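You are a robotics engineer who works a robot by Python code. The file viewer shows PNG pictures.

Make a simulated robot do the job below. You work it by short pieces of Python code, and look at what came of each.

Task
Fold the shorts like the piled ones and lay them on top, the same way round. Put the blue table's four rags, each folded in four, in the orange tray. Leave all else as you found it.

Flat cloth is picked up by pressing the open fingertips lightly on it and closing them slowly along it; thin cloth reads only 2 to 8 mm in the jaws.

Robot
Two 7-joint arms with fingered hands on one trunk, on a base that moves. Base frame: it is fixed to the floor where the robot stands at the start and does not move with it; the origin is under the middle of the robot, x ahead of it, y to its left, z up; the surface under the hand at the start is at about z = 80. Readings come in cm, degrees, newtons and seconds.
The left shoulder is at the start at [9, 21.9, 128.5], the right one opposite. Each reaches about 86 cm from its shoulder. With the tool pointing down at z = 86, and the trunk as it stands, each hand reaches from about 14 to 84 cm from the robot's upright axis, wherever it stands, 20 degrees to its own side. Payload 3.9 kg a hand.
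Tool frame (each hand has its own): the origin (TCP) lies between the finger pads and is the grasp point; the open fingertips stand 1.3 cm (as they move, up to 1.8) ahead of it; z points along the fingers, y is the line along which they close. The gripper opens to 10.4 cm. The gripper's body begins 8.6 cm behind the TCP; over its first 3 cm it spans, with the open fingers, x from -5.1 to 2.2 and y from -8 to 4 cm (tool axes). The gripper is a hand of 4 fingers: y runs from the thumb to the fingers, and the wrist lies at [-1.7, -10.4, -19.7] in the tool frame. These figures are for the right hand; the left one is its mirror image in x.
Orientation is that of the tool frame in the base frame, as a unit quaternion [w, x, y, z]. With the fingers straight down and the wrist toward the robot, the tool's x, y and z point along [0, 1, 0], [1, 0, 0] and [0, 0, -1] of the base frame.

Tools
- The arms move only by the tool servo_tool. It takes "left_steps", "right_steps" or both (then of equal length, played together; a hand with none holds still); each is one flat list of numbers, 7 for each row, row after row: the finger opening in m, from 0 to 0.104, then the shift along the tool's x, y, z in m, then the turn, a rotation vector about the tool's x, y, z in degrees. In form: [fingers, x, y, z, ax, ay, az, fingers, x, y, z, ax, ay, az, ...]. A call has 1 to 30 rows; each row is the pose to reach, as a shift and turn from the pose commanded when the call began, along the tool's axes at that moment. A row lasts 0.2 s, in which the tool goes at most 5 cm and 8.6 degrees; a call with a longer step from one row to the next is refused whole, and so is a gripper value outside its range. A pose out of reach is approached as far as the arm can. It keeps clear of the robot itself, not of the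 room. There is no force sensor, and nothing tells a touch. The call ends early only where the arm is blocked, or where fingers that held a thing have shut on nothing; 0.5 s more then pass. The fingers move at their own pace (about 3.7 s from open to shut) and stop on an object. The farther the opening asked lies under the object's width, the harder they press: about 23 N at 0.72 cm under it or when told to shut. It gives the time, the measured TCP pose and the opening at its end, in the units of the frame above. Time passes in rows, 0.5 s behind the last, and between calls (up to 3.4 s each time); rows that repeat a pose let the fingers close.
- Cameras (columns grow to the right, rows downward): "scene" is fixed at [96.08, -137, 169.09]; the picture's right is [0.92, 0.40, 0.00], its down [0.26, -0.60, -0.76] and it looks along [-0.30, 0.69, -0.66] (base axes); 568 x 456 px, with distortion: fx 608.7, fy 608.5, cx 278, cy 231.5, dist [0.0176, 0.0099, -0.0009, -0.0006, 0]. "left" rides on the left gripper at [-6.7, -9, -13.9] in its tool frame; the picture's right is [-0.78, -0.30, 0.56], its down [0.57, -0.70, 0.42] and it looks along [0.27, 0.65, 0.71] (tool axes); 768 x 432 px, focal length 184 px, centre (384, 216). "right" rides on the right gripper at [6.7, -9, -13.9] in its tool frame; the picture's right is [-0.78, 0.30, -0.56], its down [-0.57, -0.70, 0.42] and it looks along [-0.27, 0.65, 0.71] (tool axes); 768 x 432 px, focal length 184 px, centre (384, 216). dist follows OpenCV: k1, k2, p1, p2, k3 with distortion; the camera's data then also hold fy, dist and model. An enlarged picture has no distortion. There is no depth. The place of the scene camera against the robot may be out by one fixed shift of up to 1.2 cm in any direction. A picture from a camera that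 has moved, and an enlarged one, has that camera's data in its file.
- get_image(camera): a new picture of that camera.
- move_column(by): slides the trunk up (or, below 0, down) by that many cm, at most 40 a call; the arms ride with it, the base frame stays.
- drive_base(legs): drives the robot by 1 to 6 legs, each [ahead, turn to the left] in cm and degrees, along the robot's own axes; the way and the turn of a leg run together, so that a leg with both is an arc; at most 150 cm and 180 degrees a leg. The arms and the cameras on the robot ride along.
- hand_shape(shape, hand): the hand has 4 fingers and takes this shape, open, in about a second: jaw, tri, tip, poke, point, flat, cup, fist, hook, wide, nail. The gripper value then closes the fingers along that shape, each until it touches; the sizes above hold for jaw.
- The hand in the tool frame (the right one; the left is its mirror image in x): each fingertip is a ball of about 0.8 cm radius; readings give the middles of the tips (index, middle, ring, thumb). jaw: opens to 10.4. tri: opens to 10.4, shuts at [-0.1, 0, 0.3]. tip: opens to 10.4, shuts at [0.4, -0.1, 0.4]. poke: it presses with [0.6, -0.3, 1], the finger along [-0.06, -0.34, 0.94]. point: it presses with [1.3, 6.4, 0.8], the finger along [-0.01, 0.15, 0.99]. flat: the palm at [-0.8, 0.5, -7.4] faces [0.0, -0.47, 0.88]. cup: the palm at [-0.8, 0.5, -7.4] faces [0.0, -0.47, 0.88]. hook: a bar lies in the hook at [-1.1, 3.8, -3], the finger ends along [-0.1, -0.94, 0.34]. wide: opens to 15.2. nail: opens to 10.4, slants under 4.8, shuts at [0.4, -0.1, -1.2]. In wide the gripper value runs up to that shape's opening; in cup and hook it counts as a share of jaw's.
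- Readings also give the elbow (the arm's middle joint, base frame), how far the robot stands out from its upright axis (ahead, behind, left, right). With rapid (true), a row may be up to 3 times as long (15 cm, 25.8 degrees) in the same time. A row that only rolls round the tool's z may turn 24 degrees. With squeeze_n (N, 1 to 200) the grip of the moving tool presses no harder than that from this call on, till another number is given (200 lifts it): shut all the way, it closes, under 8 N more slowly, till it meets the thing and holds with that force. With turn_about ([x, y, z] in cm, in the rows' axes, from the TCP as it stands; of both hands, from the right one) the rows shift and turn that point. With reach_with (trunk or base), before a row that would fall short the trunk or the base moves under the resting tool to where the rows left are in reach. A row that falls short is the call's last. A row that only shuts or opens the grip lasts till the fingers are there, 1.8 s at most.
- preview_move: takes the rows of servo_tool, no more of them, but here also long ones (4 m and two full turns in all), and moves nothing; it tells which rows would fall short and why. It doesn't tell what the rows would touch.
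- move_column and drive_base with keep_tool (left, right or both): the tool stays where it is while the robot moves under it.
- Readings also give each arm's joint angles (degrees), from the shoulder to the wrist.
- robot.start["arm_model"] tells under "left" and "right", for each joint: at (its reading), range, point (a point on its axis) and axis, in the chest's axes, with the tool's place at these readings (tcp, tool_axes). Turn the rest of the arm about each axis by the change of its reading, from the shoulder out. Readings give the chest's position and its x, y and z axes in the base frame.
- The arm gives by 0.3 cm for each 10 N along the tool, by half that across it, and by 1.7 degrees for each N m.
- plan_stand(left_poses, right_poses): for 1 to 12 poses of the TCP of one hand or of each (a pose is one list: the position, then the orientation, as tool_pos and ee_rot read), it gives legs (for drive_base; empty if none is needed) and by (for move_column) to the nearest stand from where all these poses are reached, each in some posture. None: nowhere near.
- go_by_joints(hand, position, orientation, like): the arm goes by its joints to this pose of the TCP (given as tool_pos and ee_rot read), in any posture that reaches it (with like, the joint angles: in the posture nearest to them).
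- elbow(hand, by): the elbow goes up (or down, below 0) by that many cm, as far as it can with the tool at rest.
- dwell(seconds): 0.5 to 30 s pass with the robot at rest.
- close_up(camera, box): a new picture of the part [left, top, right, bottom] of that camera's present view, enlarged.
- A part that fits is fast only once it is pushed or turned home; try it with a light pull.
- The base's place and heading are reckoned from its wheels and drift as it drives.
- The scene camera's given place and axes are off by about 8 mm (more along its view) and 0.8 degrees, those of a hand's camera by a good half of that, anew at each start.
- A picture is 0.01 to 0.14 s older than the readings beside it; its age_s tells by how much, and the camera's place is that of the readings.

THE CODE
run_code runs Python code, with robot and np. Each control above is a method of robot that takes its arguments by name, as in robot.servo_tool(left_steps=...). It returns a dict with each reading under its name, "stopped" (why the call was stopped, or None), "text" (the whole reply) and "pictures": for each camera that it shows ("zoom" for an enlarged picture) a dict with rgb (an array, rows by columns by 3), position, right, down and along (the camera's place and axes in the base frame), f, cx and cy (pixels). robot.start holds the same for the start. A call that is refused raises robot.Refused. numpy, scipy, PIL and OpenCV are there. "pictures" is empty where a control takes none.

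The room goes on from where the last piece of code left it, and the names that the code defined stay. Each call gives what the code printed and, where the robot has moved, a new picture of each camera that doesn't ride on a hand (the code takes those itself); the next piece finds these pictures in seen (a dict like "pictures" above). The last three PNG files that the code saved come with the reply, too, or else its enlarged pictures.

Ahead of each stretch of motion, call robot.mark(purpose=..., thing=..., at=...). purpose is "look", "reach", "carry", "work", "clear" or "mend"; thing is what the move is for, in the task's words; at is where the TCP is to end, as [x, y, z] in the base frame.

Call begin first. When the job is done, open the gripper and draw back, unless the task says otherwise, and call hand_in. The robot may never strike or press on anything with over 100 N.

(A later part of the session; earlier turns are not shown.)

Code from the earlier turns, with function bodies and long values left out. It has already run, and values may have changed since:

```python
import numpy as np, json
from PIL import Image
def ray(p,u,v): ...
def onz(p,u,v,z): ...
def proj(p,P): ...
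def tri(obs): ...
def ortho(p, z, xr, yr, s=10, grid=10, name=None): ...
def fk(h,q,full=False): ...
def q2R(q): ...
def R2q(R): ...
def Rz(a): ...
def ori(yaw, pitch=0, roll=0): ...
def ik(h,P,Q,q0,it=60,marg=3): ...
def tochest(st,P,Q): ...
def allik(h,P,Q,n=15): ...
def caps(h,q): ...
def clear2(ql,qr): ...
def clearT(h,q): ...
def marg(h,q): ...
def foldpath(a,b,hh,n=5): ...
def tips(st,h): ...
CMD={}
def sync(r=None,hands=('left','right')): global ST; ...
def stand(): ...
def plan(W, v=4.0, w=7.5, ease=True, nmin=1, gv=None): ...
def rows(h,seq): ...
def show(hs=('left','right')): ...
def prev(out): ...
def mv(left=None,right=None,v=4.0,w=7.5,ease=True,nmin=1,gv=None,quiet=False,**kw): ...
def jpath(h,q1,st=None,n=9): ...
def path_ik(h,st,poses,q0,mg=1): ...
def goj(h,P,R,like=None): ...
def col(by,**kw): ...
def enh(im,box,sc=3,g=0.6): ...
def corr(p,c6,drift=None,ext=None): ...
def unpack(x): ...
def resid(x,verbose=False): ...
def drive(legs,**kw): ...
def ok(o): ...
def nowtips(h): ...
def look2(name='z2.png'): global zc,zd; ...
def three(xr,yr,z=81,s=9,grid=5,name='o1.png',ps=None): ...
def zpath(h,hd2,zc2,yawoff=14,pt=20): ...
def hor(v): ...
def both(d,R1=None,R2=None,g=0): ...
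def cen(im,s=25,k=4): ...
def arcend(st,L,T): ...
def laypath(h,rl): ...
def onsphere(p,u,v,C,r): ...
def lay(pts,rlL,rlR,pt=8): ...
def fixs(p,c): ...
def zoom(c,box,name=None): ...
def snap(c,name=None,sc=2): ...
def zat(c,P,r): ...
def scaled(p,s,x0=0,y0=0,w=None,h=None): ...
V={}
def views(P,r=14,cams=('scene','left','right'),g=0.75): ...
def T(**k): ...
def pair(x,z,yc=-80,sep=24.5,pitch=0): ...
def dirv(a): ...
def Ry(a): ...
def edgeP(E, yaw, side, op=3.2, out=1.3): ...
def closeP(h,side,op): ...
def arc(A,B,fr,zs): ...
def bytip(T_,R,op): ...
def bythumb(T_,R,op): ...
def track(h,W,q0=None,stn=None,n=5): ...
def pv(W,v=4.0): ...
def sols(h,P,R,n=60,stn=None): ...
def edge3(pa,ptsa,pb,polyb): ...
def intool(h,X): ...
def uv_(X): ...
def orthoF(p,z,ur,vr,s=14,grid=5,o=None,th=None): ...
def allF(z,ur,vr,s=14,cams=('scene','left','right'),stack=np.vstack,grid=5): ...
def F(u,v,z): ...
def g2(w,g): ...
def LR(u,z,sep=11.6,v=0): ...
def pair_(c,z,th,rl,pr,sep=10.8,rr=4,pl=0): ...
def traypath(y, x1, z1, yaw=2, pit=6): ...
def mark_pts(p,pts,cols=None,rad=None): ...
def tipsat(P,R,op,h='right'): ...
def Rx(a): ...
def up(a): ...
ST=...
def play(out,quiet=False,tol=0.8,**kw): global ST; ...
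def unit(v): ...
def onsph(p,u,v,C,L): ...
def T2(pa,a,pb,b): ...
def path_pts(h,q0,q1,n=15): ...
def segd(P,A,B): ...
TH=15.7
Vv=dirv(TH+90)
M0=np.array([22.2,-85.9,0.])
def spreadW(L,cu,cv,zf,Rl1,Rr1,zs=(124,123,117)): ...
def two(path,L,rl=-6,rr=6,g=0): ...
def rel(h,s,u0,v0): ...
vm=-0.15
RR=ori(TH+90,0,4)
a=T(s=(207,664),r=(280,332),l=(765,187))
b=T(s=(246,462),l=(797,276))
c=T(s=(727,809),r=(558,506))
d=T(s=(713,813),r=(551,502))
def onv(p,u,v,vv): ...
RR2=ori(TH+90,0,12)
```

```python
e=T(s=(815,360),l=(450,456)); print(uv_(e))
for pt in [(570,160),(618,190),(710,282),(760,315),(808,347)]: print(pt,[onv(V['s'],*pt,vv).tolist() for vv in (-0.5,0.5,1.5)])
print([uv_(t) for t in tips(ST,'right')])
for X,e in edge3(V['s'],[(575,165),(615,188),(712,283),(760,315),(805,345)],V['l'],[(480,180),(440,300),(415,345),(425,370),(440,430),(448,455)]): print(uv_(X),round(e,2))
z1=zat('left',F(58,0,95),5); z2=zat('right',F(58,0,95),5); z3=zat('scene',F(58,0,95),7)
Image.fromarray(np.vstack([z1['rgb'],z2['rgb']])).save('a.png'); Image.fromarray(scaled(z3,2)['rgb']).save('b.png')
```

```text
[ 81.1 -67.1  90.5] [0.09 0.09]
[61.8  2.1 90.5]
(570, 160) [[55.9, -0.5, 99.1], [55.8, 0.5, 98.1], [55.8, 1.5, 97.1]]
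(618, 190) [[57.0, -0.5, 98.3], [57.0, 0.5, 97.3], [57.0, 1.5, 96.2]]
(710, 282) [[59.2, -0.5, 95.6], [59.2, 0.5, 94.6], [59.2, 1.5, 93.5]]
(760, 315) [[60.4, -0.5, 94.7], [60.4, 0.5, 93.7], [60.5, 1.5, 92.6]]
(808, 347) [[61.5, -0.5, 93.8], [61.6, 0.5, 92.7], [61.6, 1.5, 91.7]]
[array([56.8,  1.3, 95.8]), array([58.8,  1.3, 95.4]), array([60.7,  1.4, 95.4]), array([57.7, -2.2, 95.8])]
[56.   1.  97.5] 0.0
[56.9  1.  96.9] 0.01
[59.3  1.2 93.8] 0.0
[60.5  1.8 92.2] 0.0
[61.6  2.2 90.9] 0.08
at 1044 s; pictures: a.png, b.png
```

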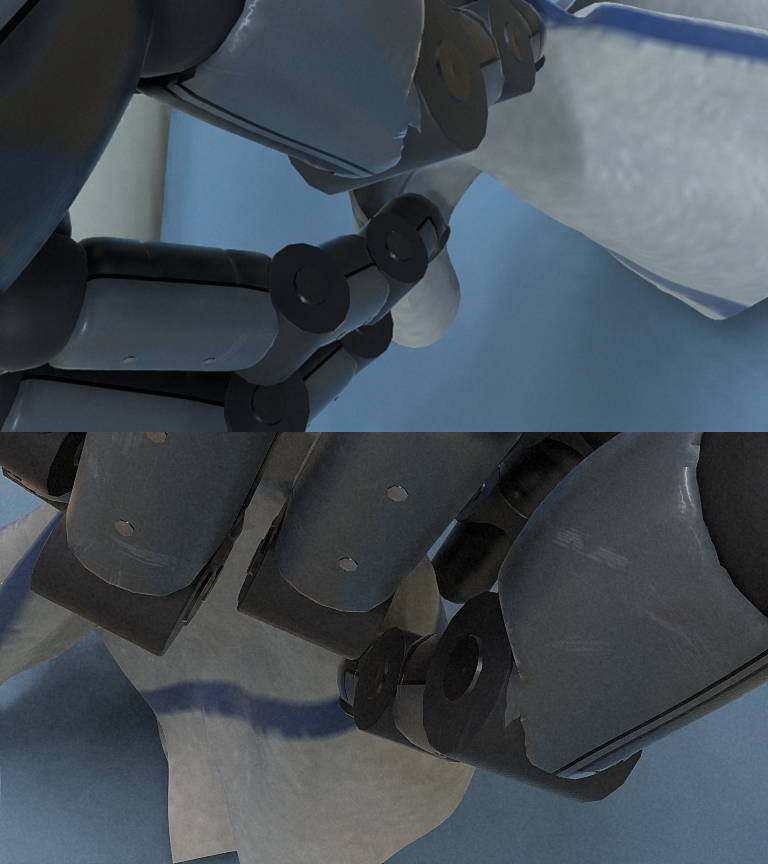

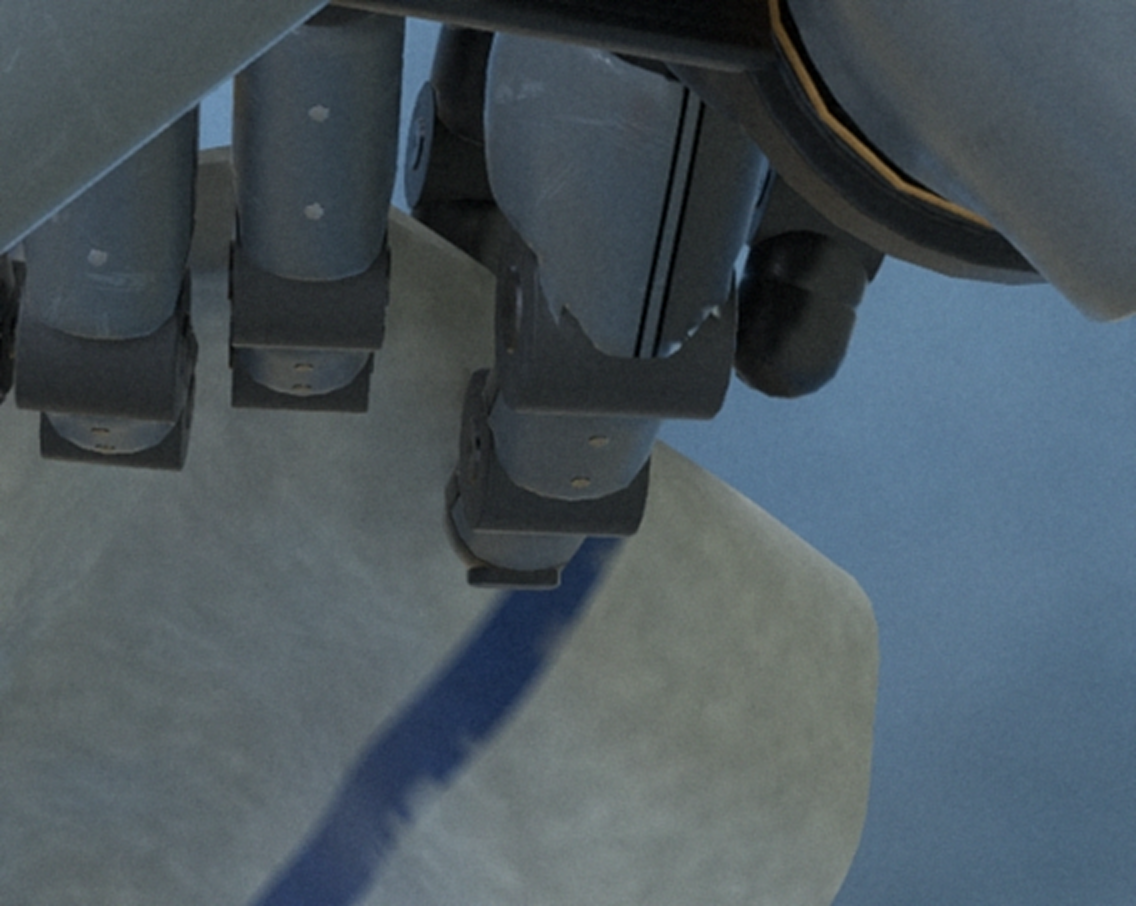

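```python
RL2=ori(TH-90,0,10); RR2=ori(TH+96,0,34)
WL=[(F(50.5,vm,97.5),ori(TH-90,0,5),0),(F(47.9,vm,97.5),RL2,0)]
WR=[(F(56.2,0.3,96.2),ori(TH+93,0,24),3.0),(F(52.1,0.2,94.9),RR2,3.0)]
track('right',WR)
mv(left=WL,right=WR,v=1.0,w=4,gv=0.6)
views(F(52,0,91),r=12)
```

```text
right [ 76. -70.  96.] [ 69  30 -52  66 111 -87 -40] 0.0
right [ 72. -72.  95.] [ 66  28 -53  66 116 -92 -37] 0.0
left [68.42, -73.02, 97.49] err [ 0.07  0.06 -0.01] rot 0.3 gap 0.88 q [63, 60, -65, 126, 81, -52, -16] tipz [97.03 97.35 97.89 97.45]
right [72.24, -71.67, 94.89] err [-0.06 -0.06 -0.01] rot 0.4 gap 3.0 q [68, 30, -57, 66, 119, -91, -38] tipz [95.01 93.98 93.16 94.6 ]
at 1047 s; pictures: scene, vs.png, vl.png, vr.png
```

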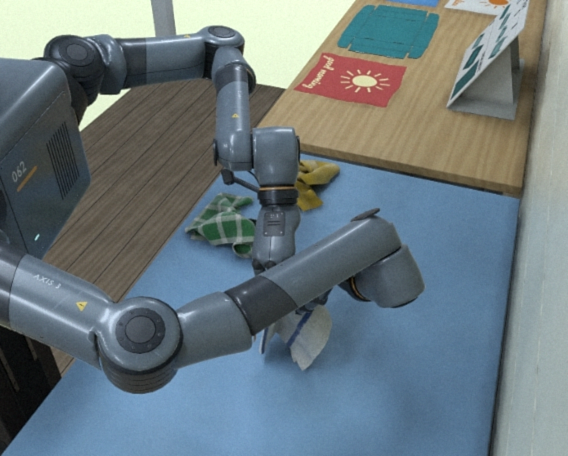

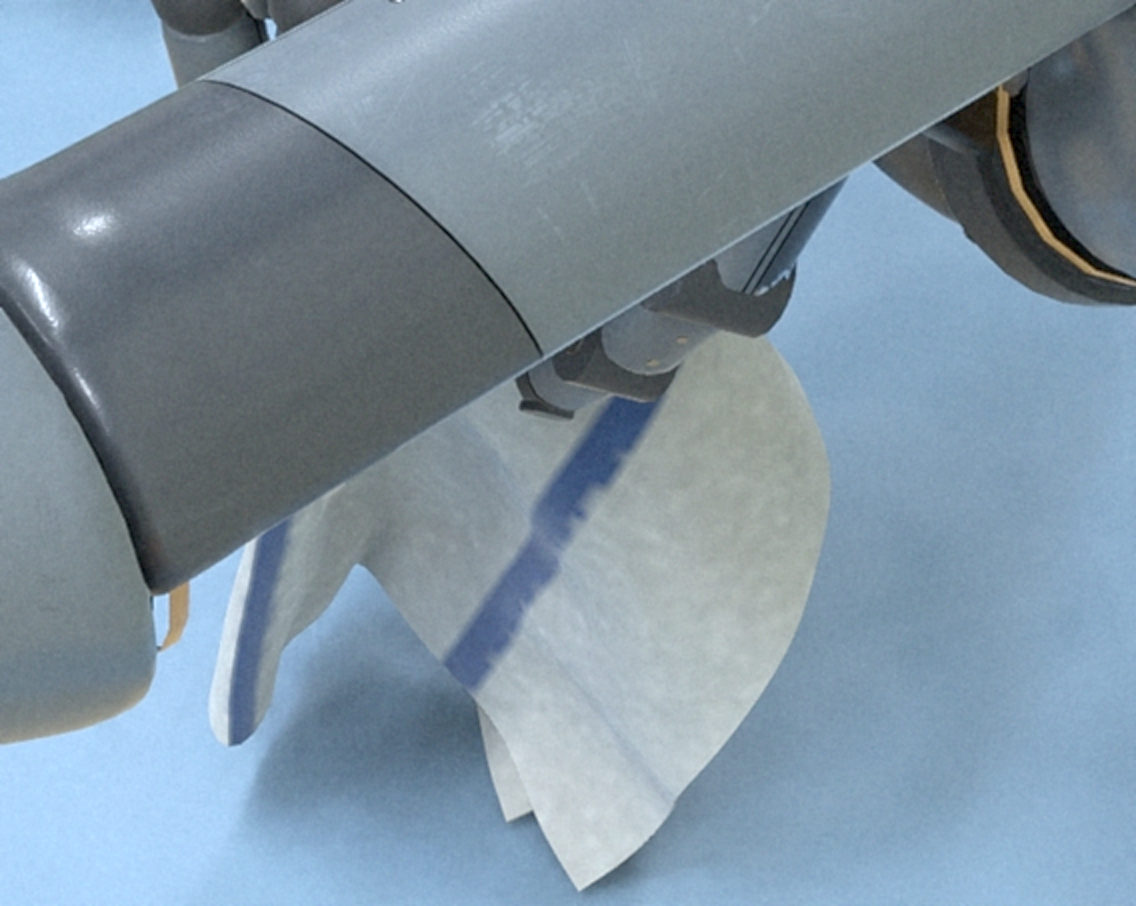

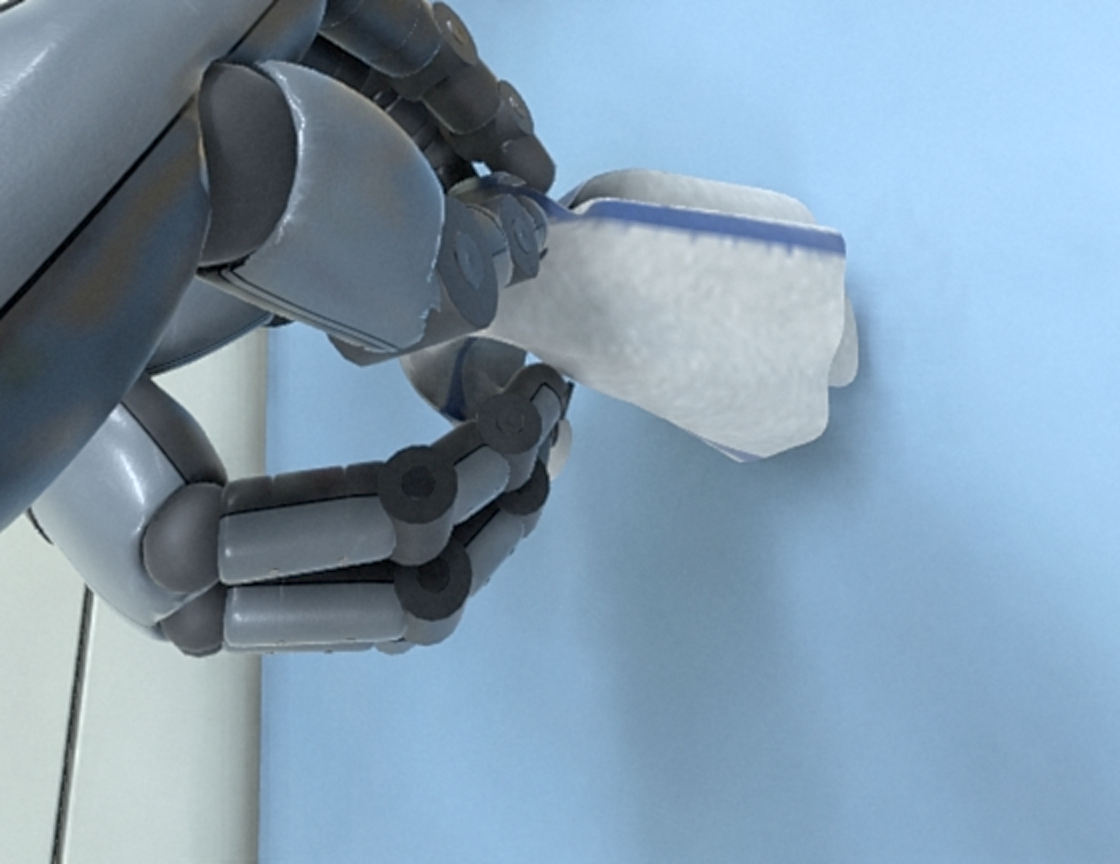

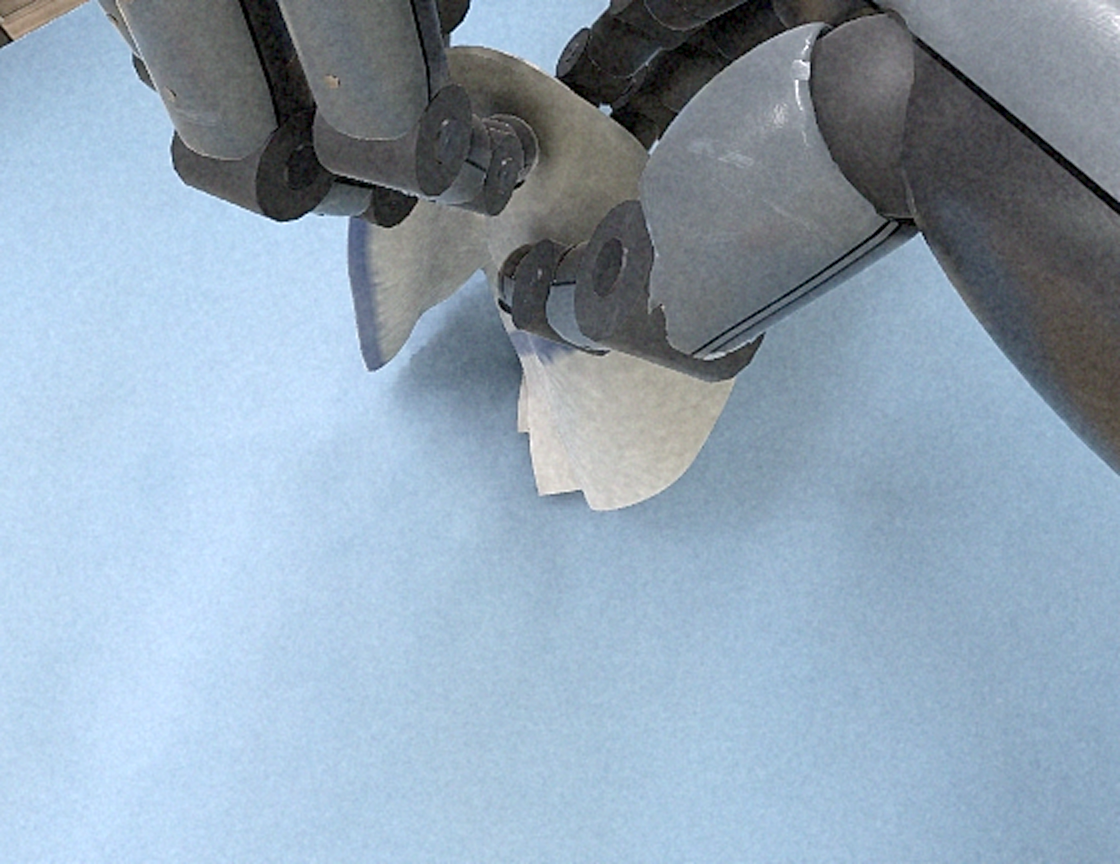

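```python
mv(right=[(F(52.1,0.0,94.9),RR2,0),(None,None,0)],v=0.25,gv=0.5,ease=False)
views(F(52,0,93),r=9,cams=('left','right'))
```

```text
right [72.3, -71.86, 94.91] err [-0.06 -0.06  0.01] rot 0.2 gap 0.64 q [68, 30, -56, 66, 119, -91, -38] tipz [95.03 94.06 93.15 94.92]
at 1050 s; pictures: scene, vl.png, vr.png
```

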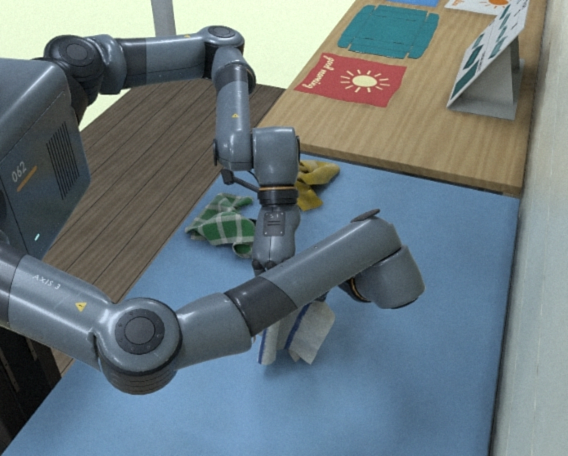

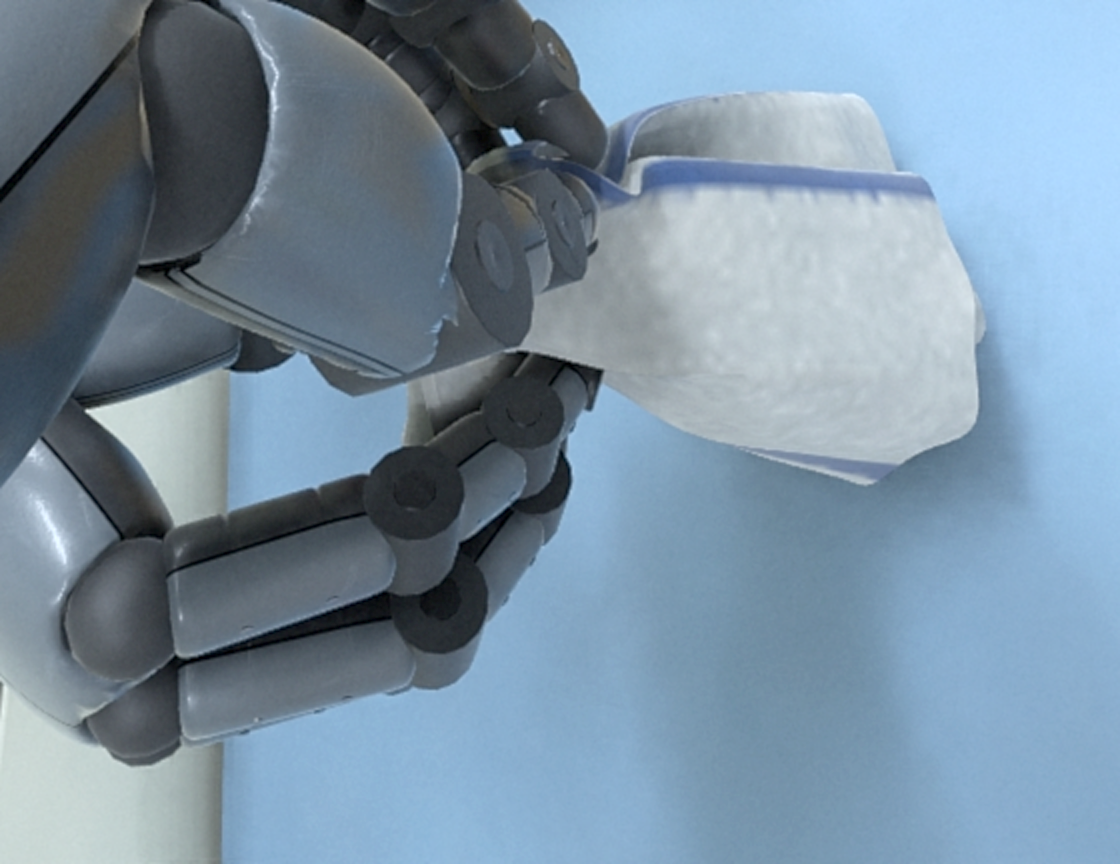

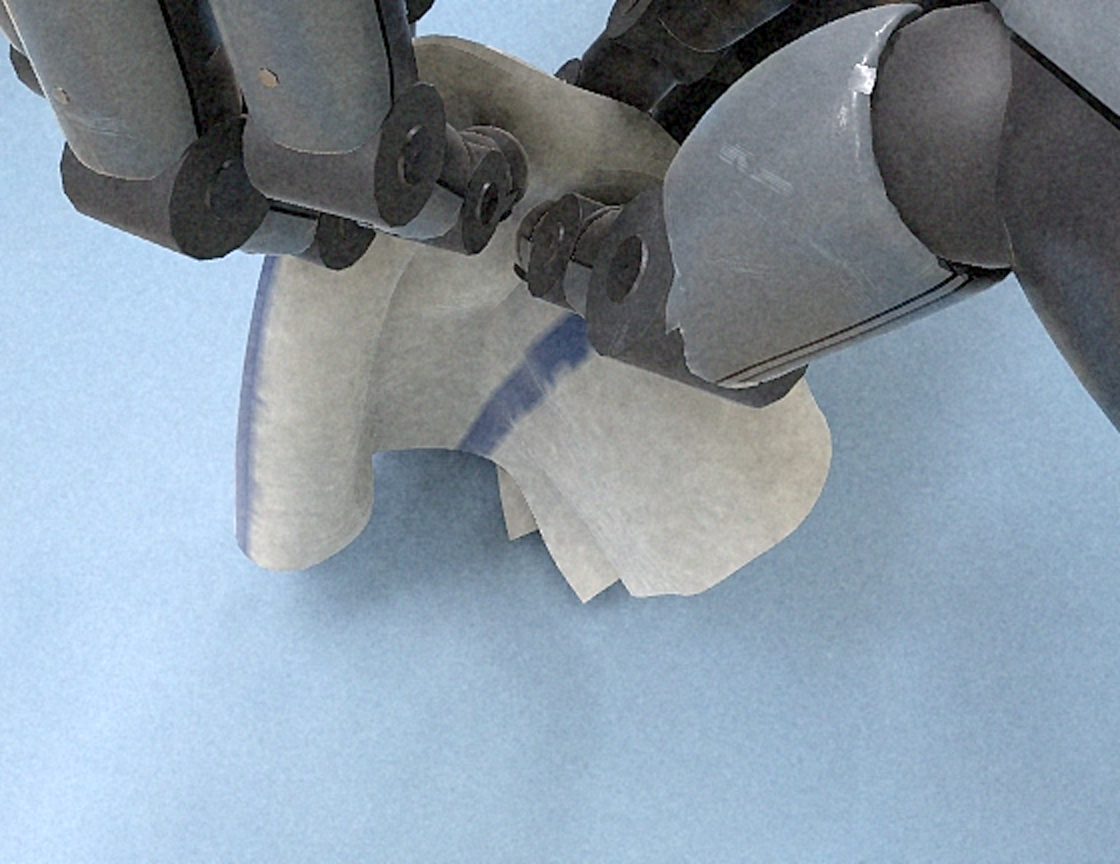

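```python
robot.mark(purpose='clear',thing='white rag',at=list(F(47,18,103)))
mv(left=[(F(47.6,vm,97.8),RL2,2.6)],right=[(None,None,0)],gv=0.7,ease=False,quiet=True)
robot.mark(purpose='carry',thing='white rag',at=list(F(56,-5,100)))
mv(left=[(F(46.3,0,102.5),RL2,3.2),(F(46,6,105),ori(TH-85,0,8),4),(F(49,18,103),ori(TH-80,5,4),4)],right=[(F(53,0,94.9),ori(TH+96,0,32),0),(F(55,-2,97),ori(TH+92,0,14),0),(F(56,-5,100),ori(TH+85,0,-8),0)],v=2.5,w=5)
views(F(56,-5,93),r=12)
```

```text
left [64.56, -55.27, 103.09] err [0.06 0.04 0.09] rot 0.4 gap 3.84 q [53, 90, -47, 125, 120, -52, -41] tipz [102.85 103.02 103.38 102.59]
right [77.35, -75.56, 100.0] err [-0.11 -0.    0.  ] rot 0.4 gap 0.52 q [62, 58, -55, 111, 92, -60, -28] tipz [ 99.52  99.85 100.33  99.95]
at 1057 s; pictures: scene, vs.png, vl.png, vr.png
```

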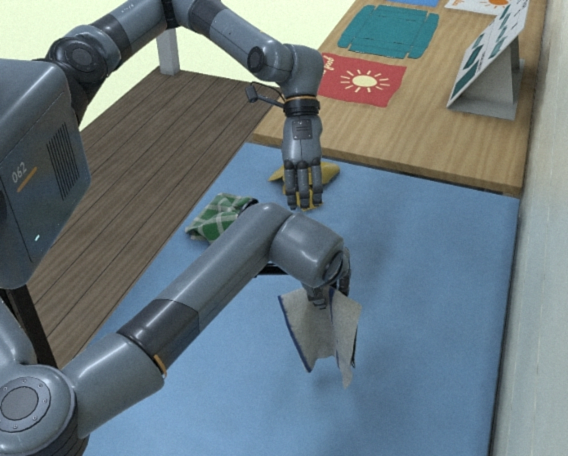

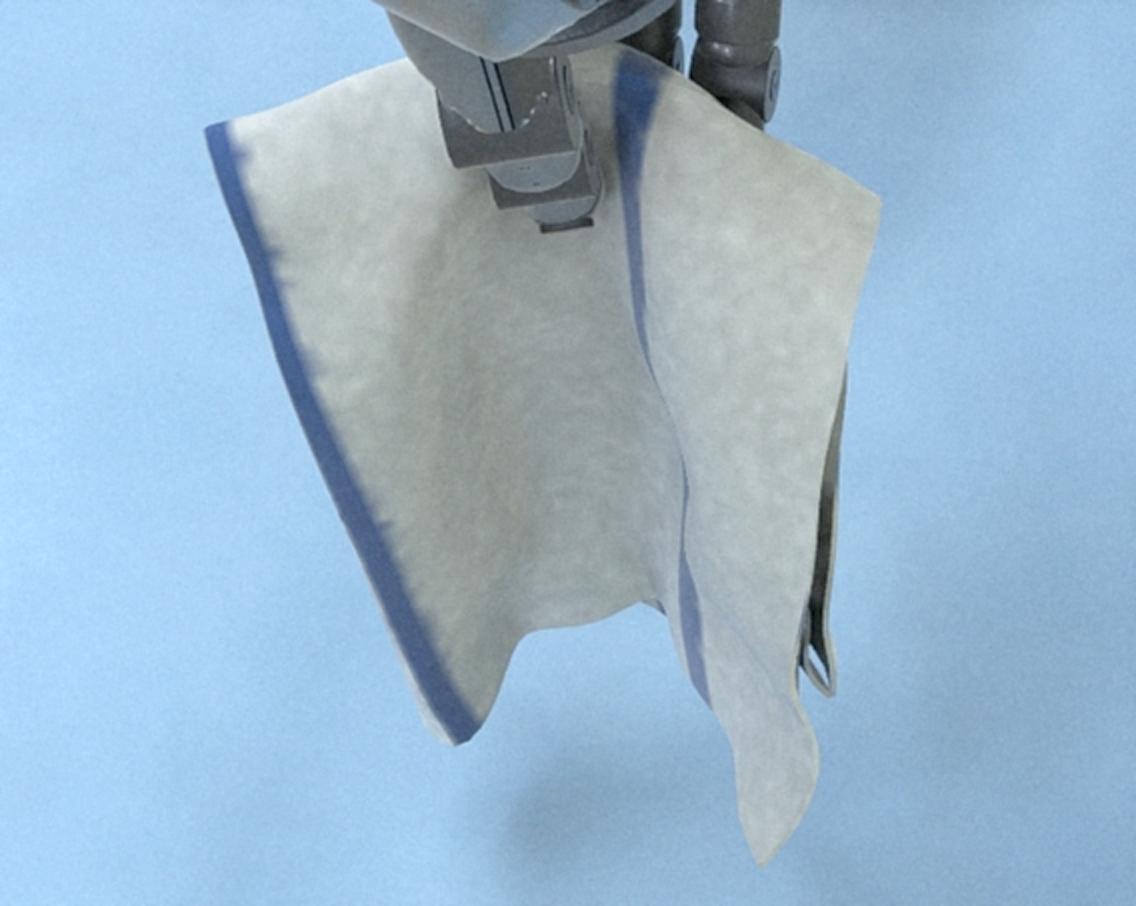

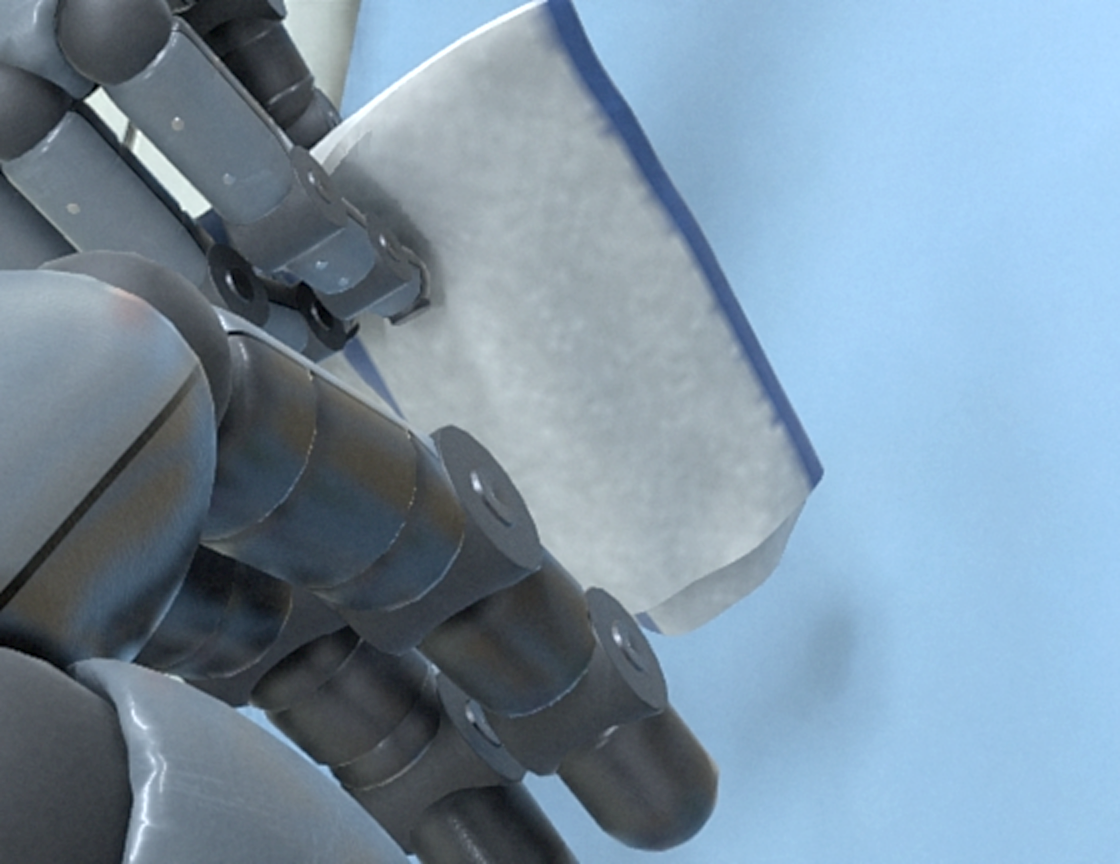

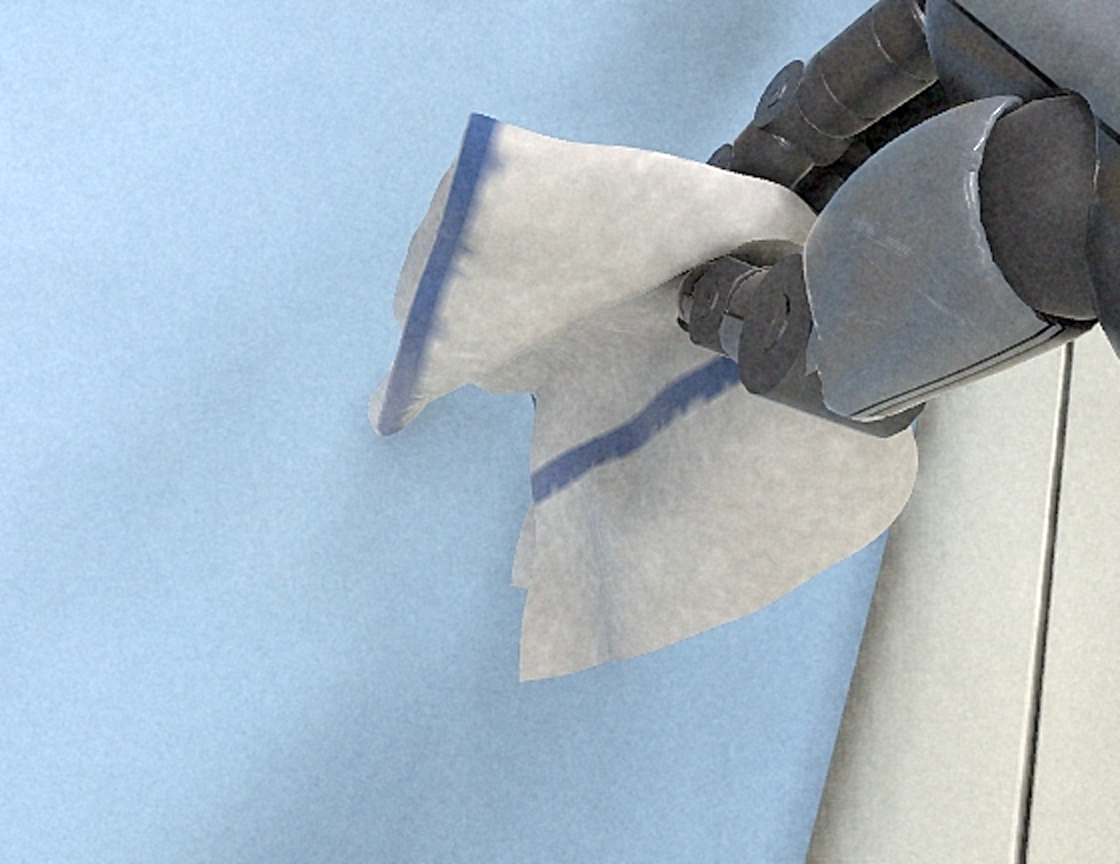

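```python
pts={'vertex':T(s=(205,130),r=(472,114)),'Bend_long':T(s=(455,745),r=(384,434)),'free_long':T(s=(762,866),r=(520,681)),'free_short':T(s=(833,695),r=(512,586)),'ridge_far':T(s=(880,200),r=(915,440)),'mid':T(s=(645,600),r=(533,395))}
for k,X in pts.items(): print(k,intool('right',X).round(1),'rel',(X-CMD['right'][0]).round(1), round(np.linalg.norm(X-CMD['right'][0]),1))
o_,d_=ray(V['l'],822,475); print([intool('right',o_+d_*(z-o_[2])/d_[2]).round(1) for z in (88,87,86)])
```

```text
[ 70.7 -77.9 101.1] [0.07 0.07]
[ 76.6 -78.2  85.3] [0.17 0.17]
[ 83.9 -81.4  89. ] [0.1 0.1]
[ 83.2 -78.5  89.1] [1.6 1.6]
[ 83.2 -74.8 101.2] [0.01 0.01]
[ 79.4 -74.6  87.3] [0.15 0.15]
vertex [ 6.8 -1.1 -2. ] rel [-6.7 -2.4  1.1] 7.2
Bend_long [ 3.3 -2.5 14.4] rel [ -0.8  -2.7 -14.7] 15.0
free_long [-3.7 -6.9 11.6] rel [  6.5  -5.8 -11. ] 14.0
free_short [-3.5 -4.  11.5] rel [  5.7  -2.9 -10.9] 12.7
ridge_far [-5.9 -0.3 -0.4] rel [5.7 0.8 1.2] 5.9
mid [-0.3  0.6 12.9] rel [  1.9   1.  -12.7] 12.9
[array([ 5.7,  1.2, 11.3]), array([ 5.3,  0.2, 12.4]), array([ 4.9, -0.8, 13.5])]
at 1057 s; pictures: none, as the robot has not moved
```

```python
yy=-143.8; rl=-6
W1=[((78,-95,103),ori(70,0,-8),0),((77,-120,103.5),ori(28,0,-8),0),((76.5,-140,102),ori(3,0,-8),0),((76.8,yy,97.8),ori(1,0,-8),0)]
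W2=[((80.5,yy,94.3),ori(1,0,rl),0),((85,yy,91.2),ori(1,0,rl),0),((88.5,yy,88.8),ori(1,2,rl),0),((92.3,yy,86.6),ori(1,5,-4),0),((95.6,yy,85.0),ori(1,9,-3),0)]
W3=[((99,yy,85.2),ori(1,20,-3),2.4)]
track('right',W1+W2+W3); pv({'right':W1+W2+W3})
```

```text
right [ 78. -95. 103.] [ 40  98 -39 131  95 -46  -9] 0.0
right [  77. -120.  104.] [ 44 136 -64 132 104 -24   2] 0.0
right [  76. -140.  102.] [ 54 134 -85 111 106 -25   0] 0.0
right [  77. -144.   98.] [ 54 128 -91 103 110 -21  -5] 0.0
right [  80. -144.   94.] [ 52 118 -90  93 116 -20  -9] 0.0
right [  85. -144.   91.] [ 42 107 -79  81 116 -21  -9] 0.0
right [  88. -144.   89.] [ 29  98 -63  72 112 -22  -9] 0.0
right [  92. -144.   87.] [ 22  83 -40  56 104 -29 -17] 0.0
right [  96. -144.   85.] [ 27  68 -23  39  94 -35 -30] 0.0
right [  99. -144.   85.] [ 37  59   0  20  90 -35 -56] 0.1
every row is in reach
right fingertips at the last pose, as now bent (base frame): [[100.4, -143.0, 85.3], [100.1, -144.9, 85.4], [99.6, -146.8, 85.7], [98.9, -143.7, 85.2]]
at 1058 s; pictures: scene
```

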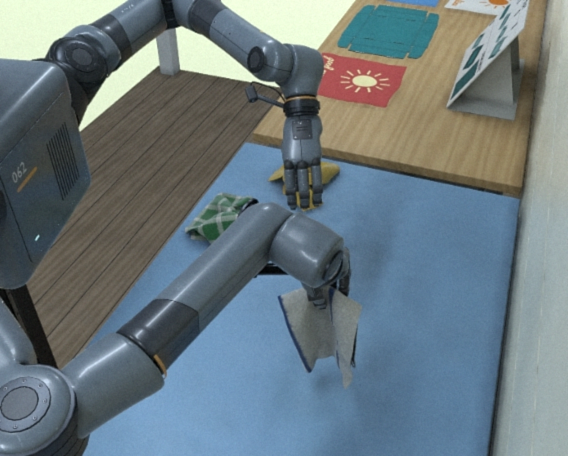

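```python
robot.mark(purpose='carry',thing='white rag',at=[95.6,yy,85])
mv(right=W1+W2[:3],v=[3.5,3.5,3.5,2.5,1.8,1.8,1.8],w=6.5)
views((84,yy,86),r=14,cams=('right','left'))
```

```text
right [88.56, -143.88, 88.86] err [ 0.06 -0.08  0.06] rot 0.2 gap 0.44 q [39, 98, -75, 71, 117, -20, -13] tipz [88.42 88.58 89.19 88.79]
at 1065 s; pictures: scene, vr.png, vl.png
```

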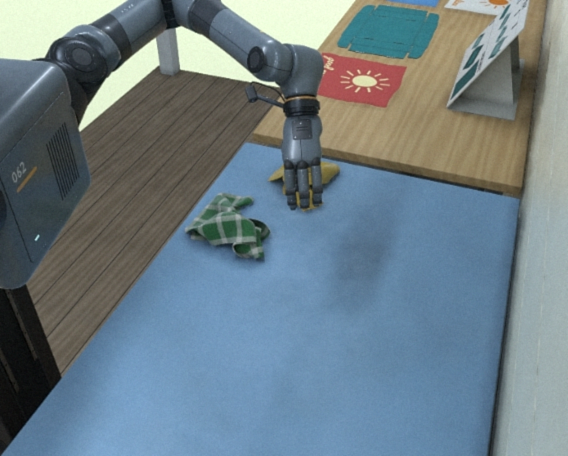

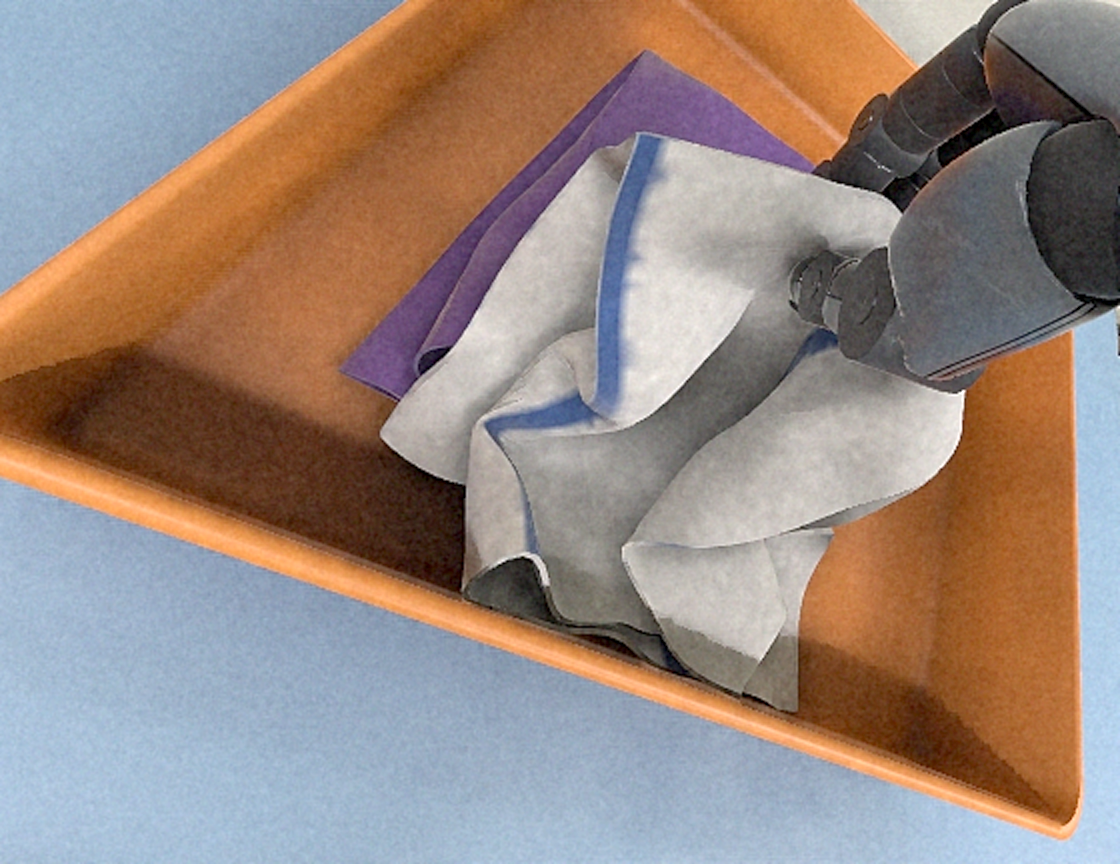

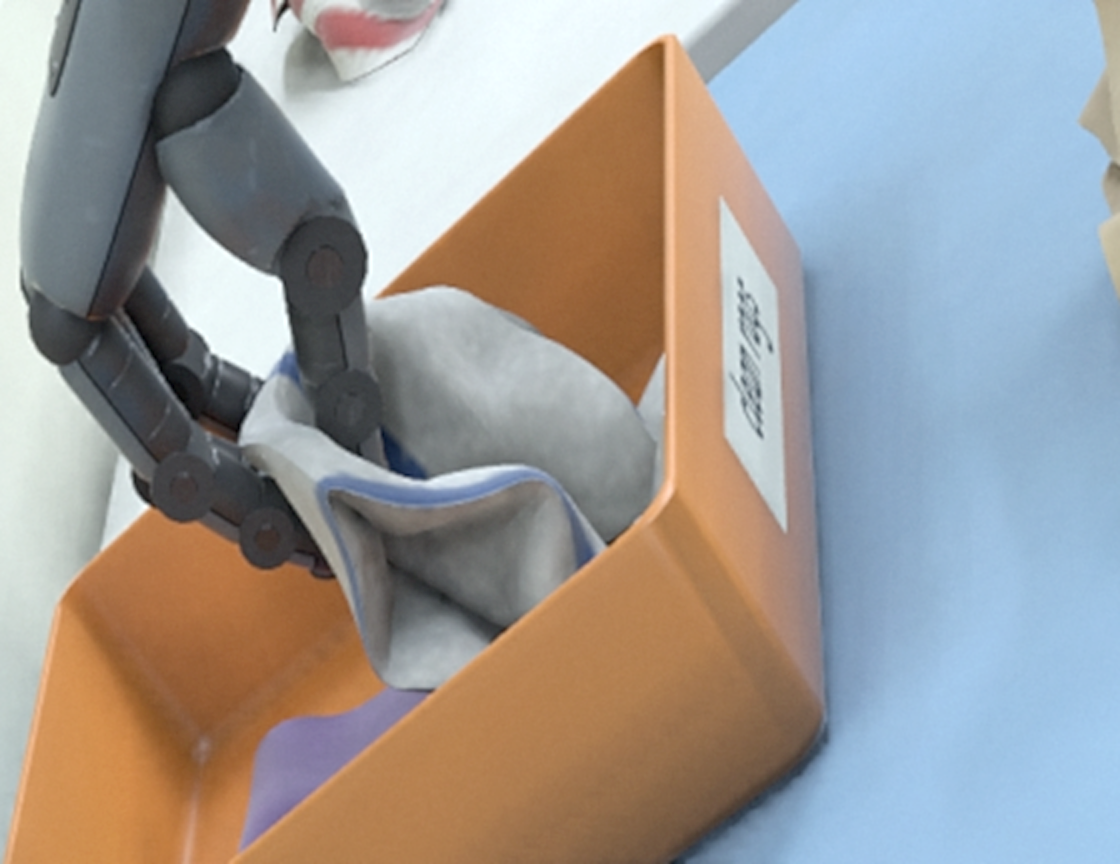

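```python
mv(right=[((92.3,yy,87.2),ori(1,3,-5),0),((95.8,yy,85.2),ori(1,8,-4),0)],v=1.5)
views((88,yy,85),r=14,cams=('right','left'))
```

```text
right [95.87, -143.84, 85.32] err [ 0.07 -0.04  0.12] rot 0.3 gap 0.44 q [40, 75, -59, 36, 123, -29, -35] tipz [85.02 85.09 85.59 85.22]
at 1067 s; pictures: scene, vr.png, vl.png
```

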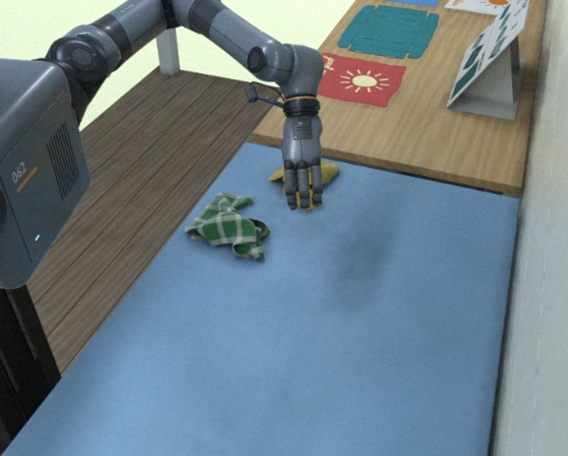

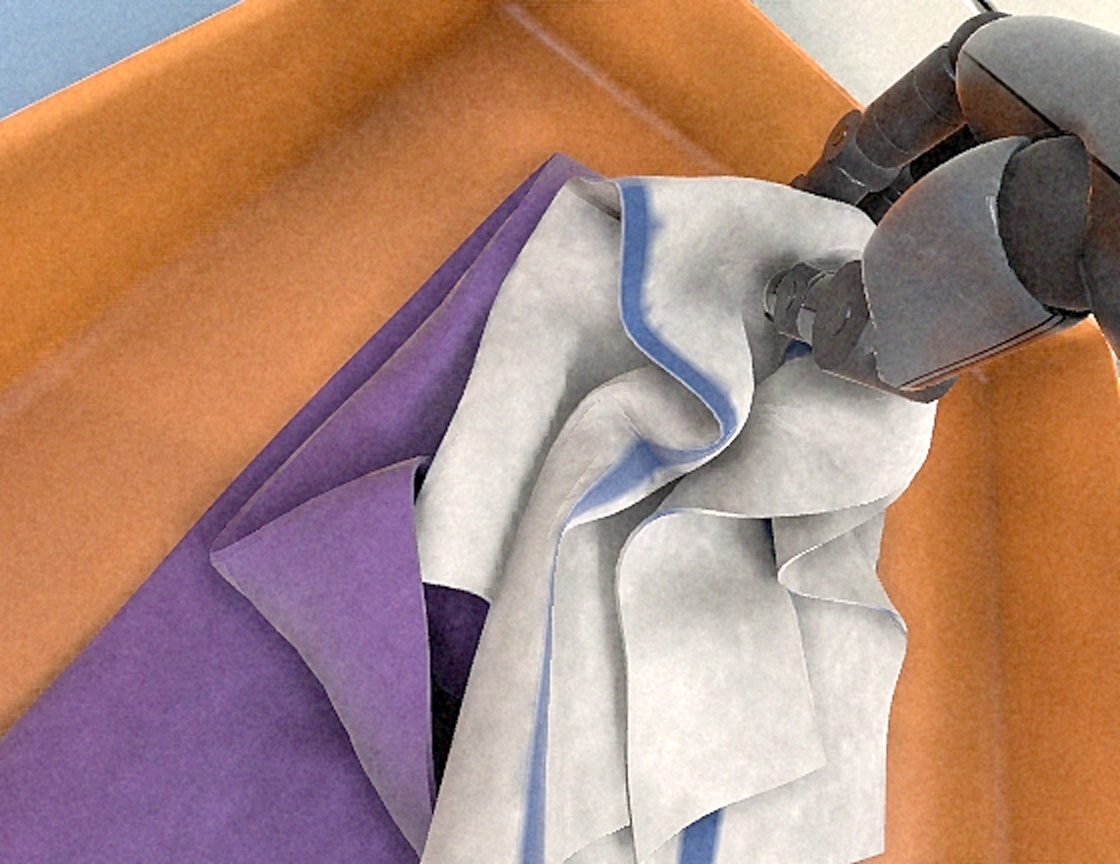

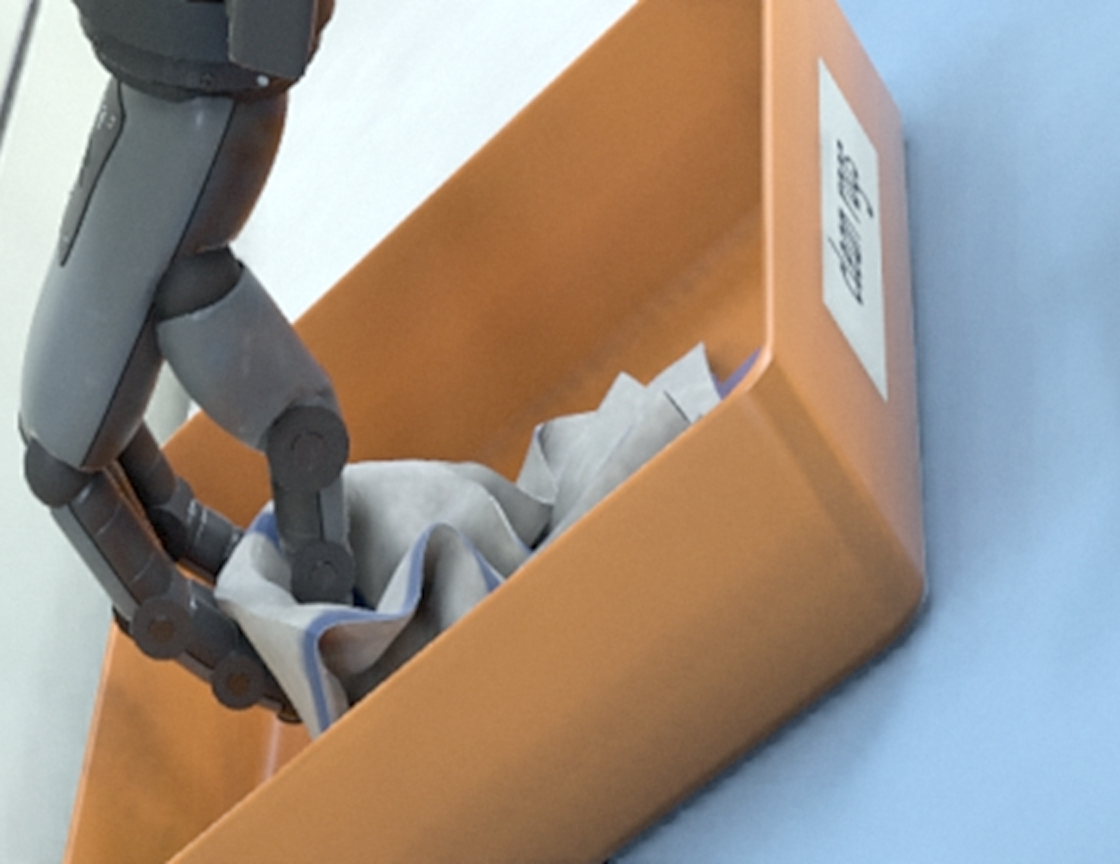

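```python
z=zoom('right',[200,180,480,432]); z=scaled(z,2); V['r']=z; a=z['rgb'].astype(float); Image.fromarray((255*(a/a.max())**0.75).astype(np.uint8)).save('a.png')
Image.fromarray(ortho(z,82.3,(78,104),(-160,-130),s=28,grid=5)).save('b.png')
```

```text
at 1067 s; pictures: a.png, b.png
```

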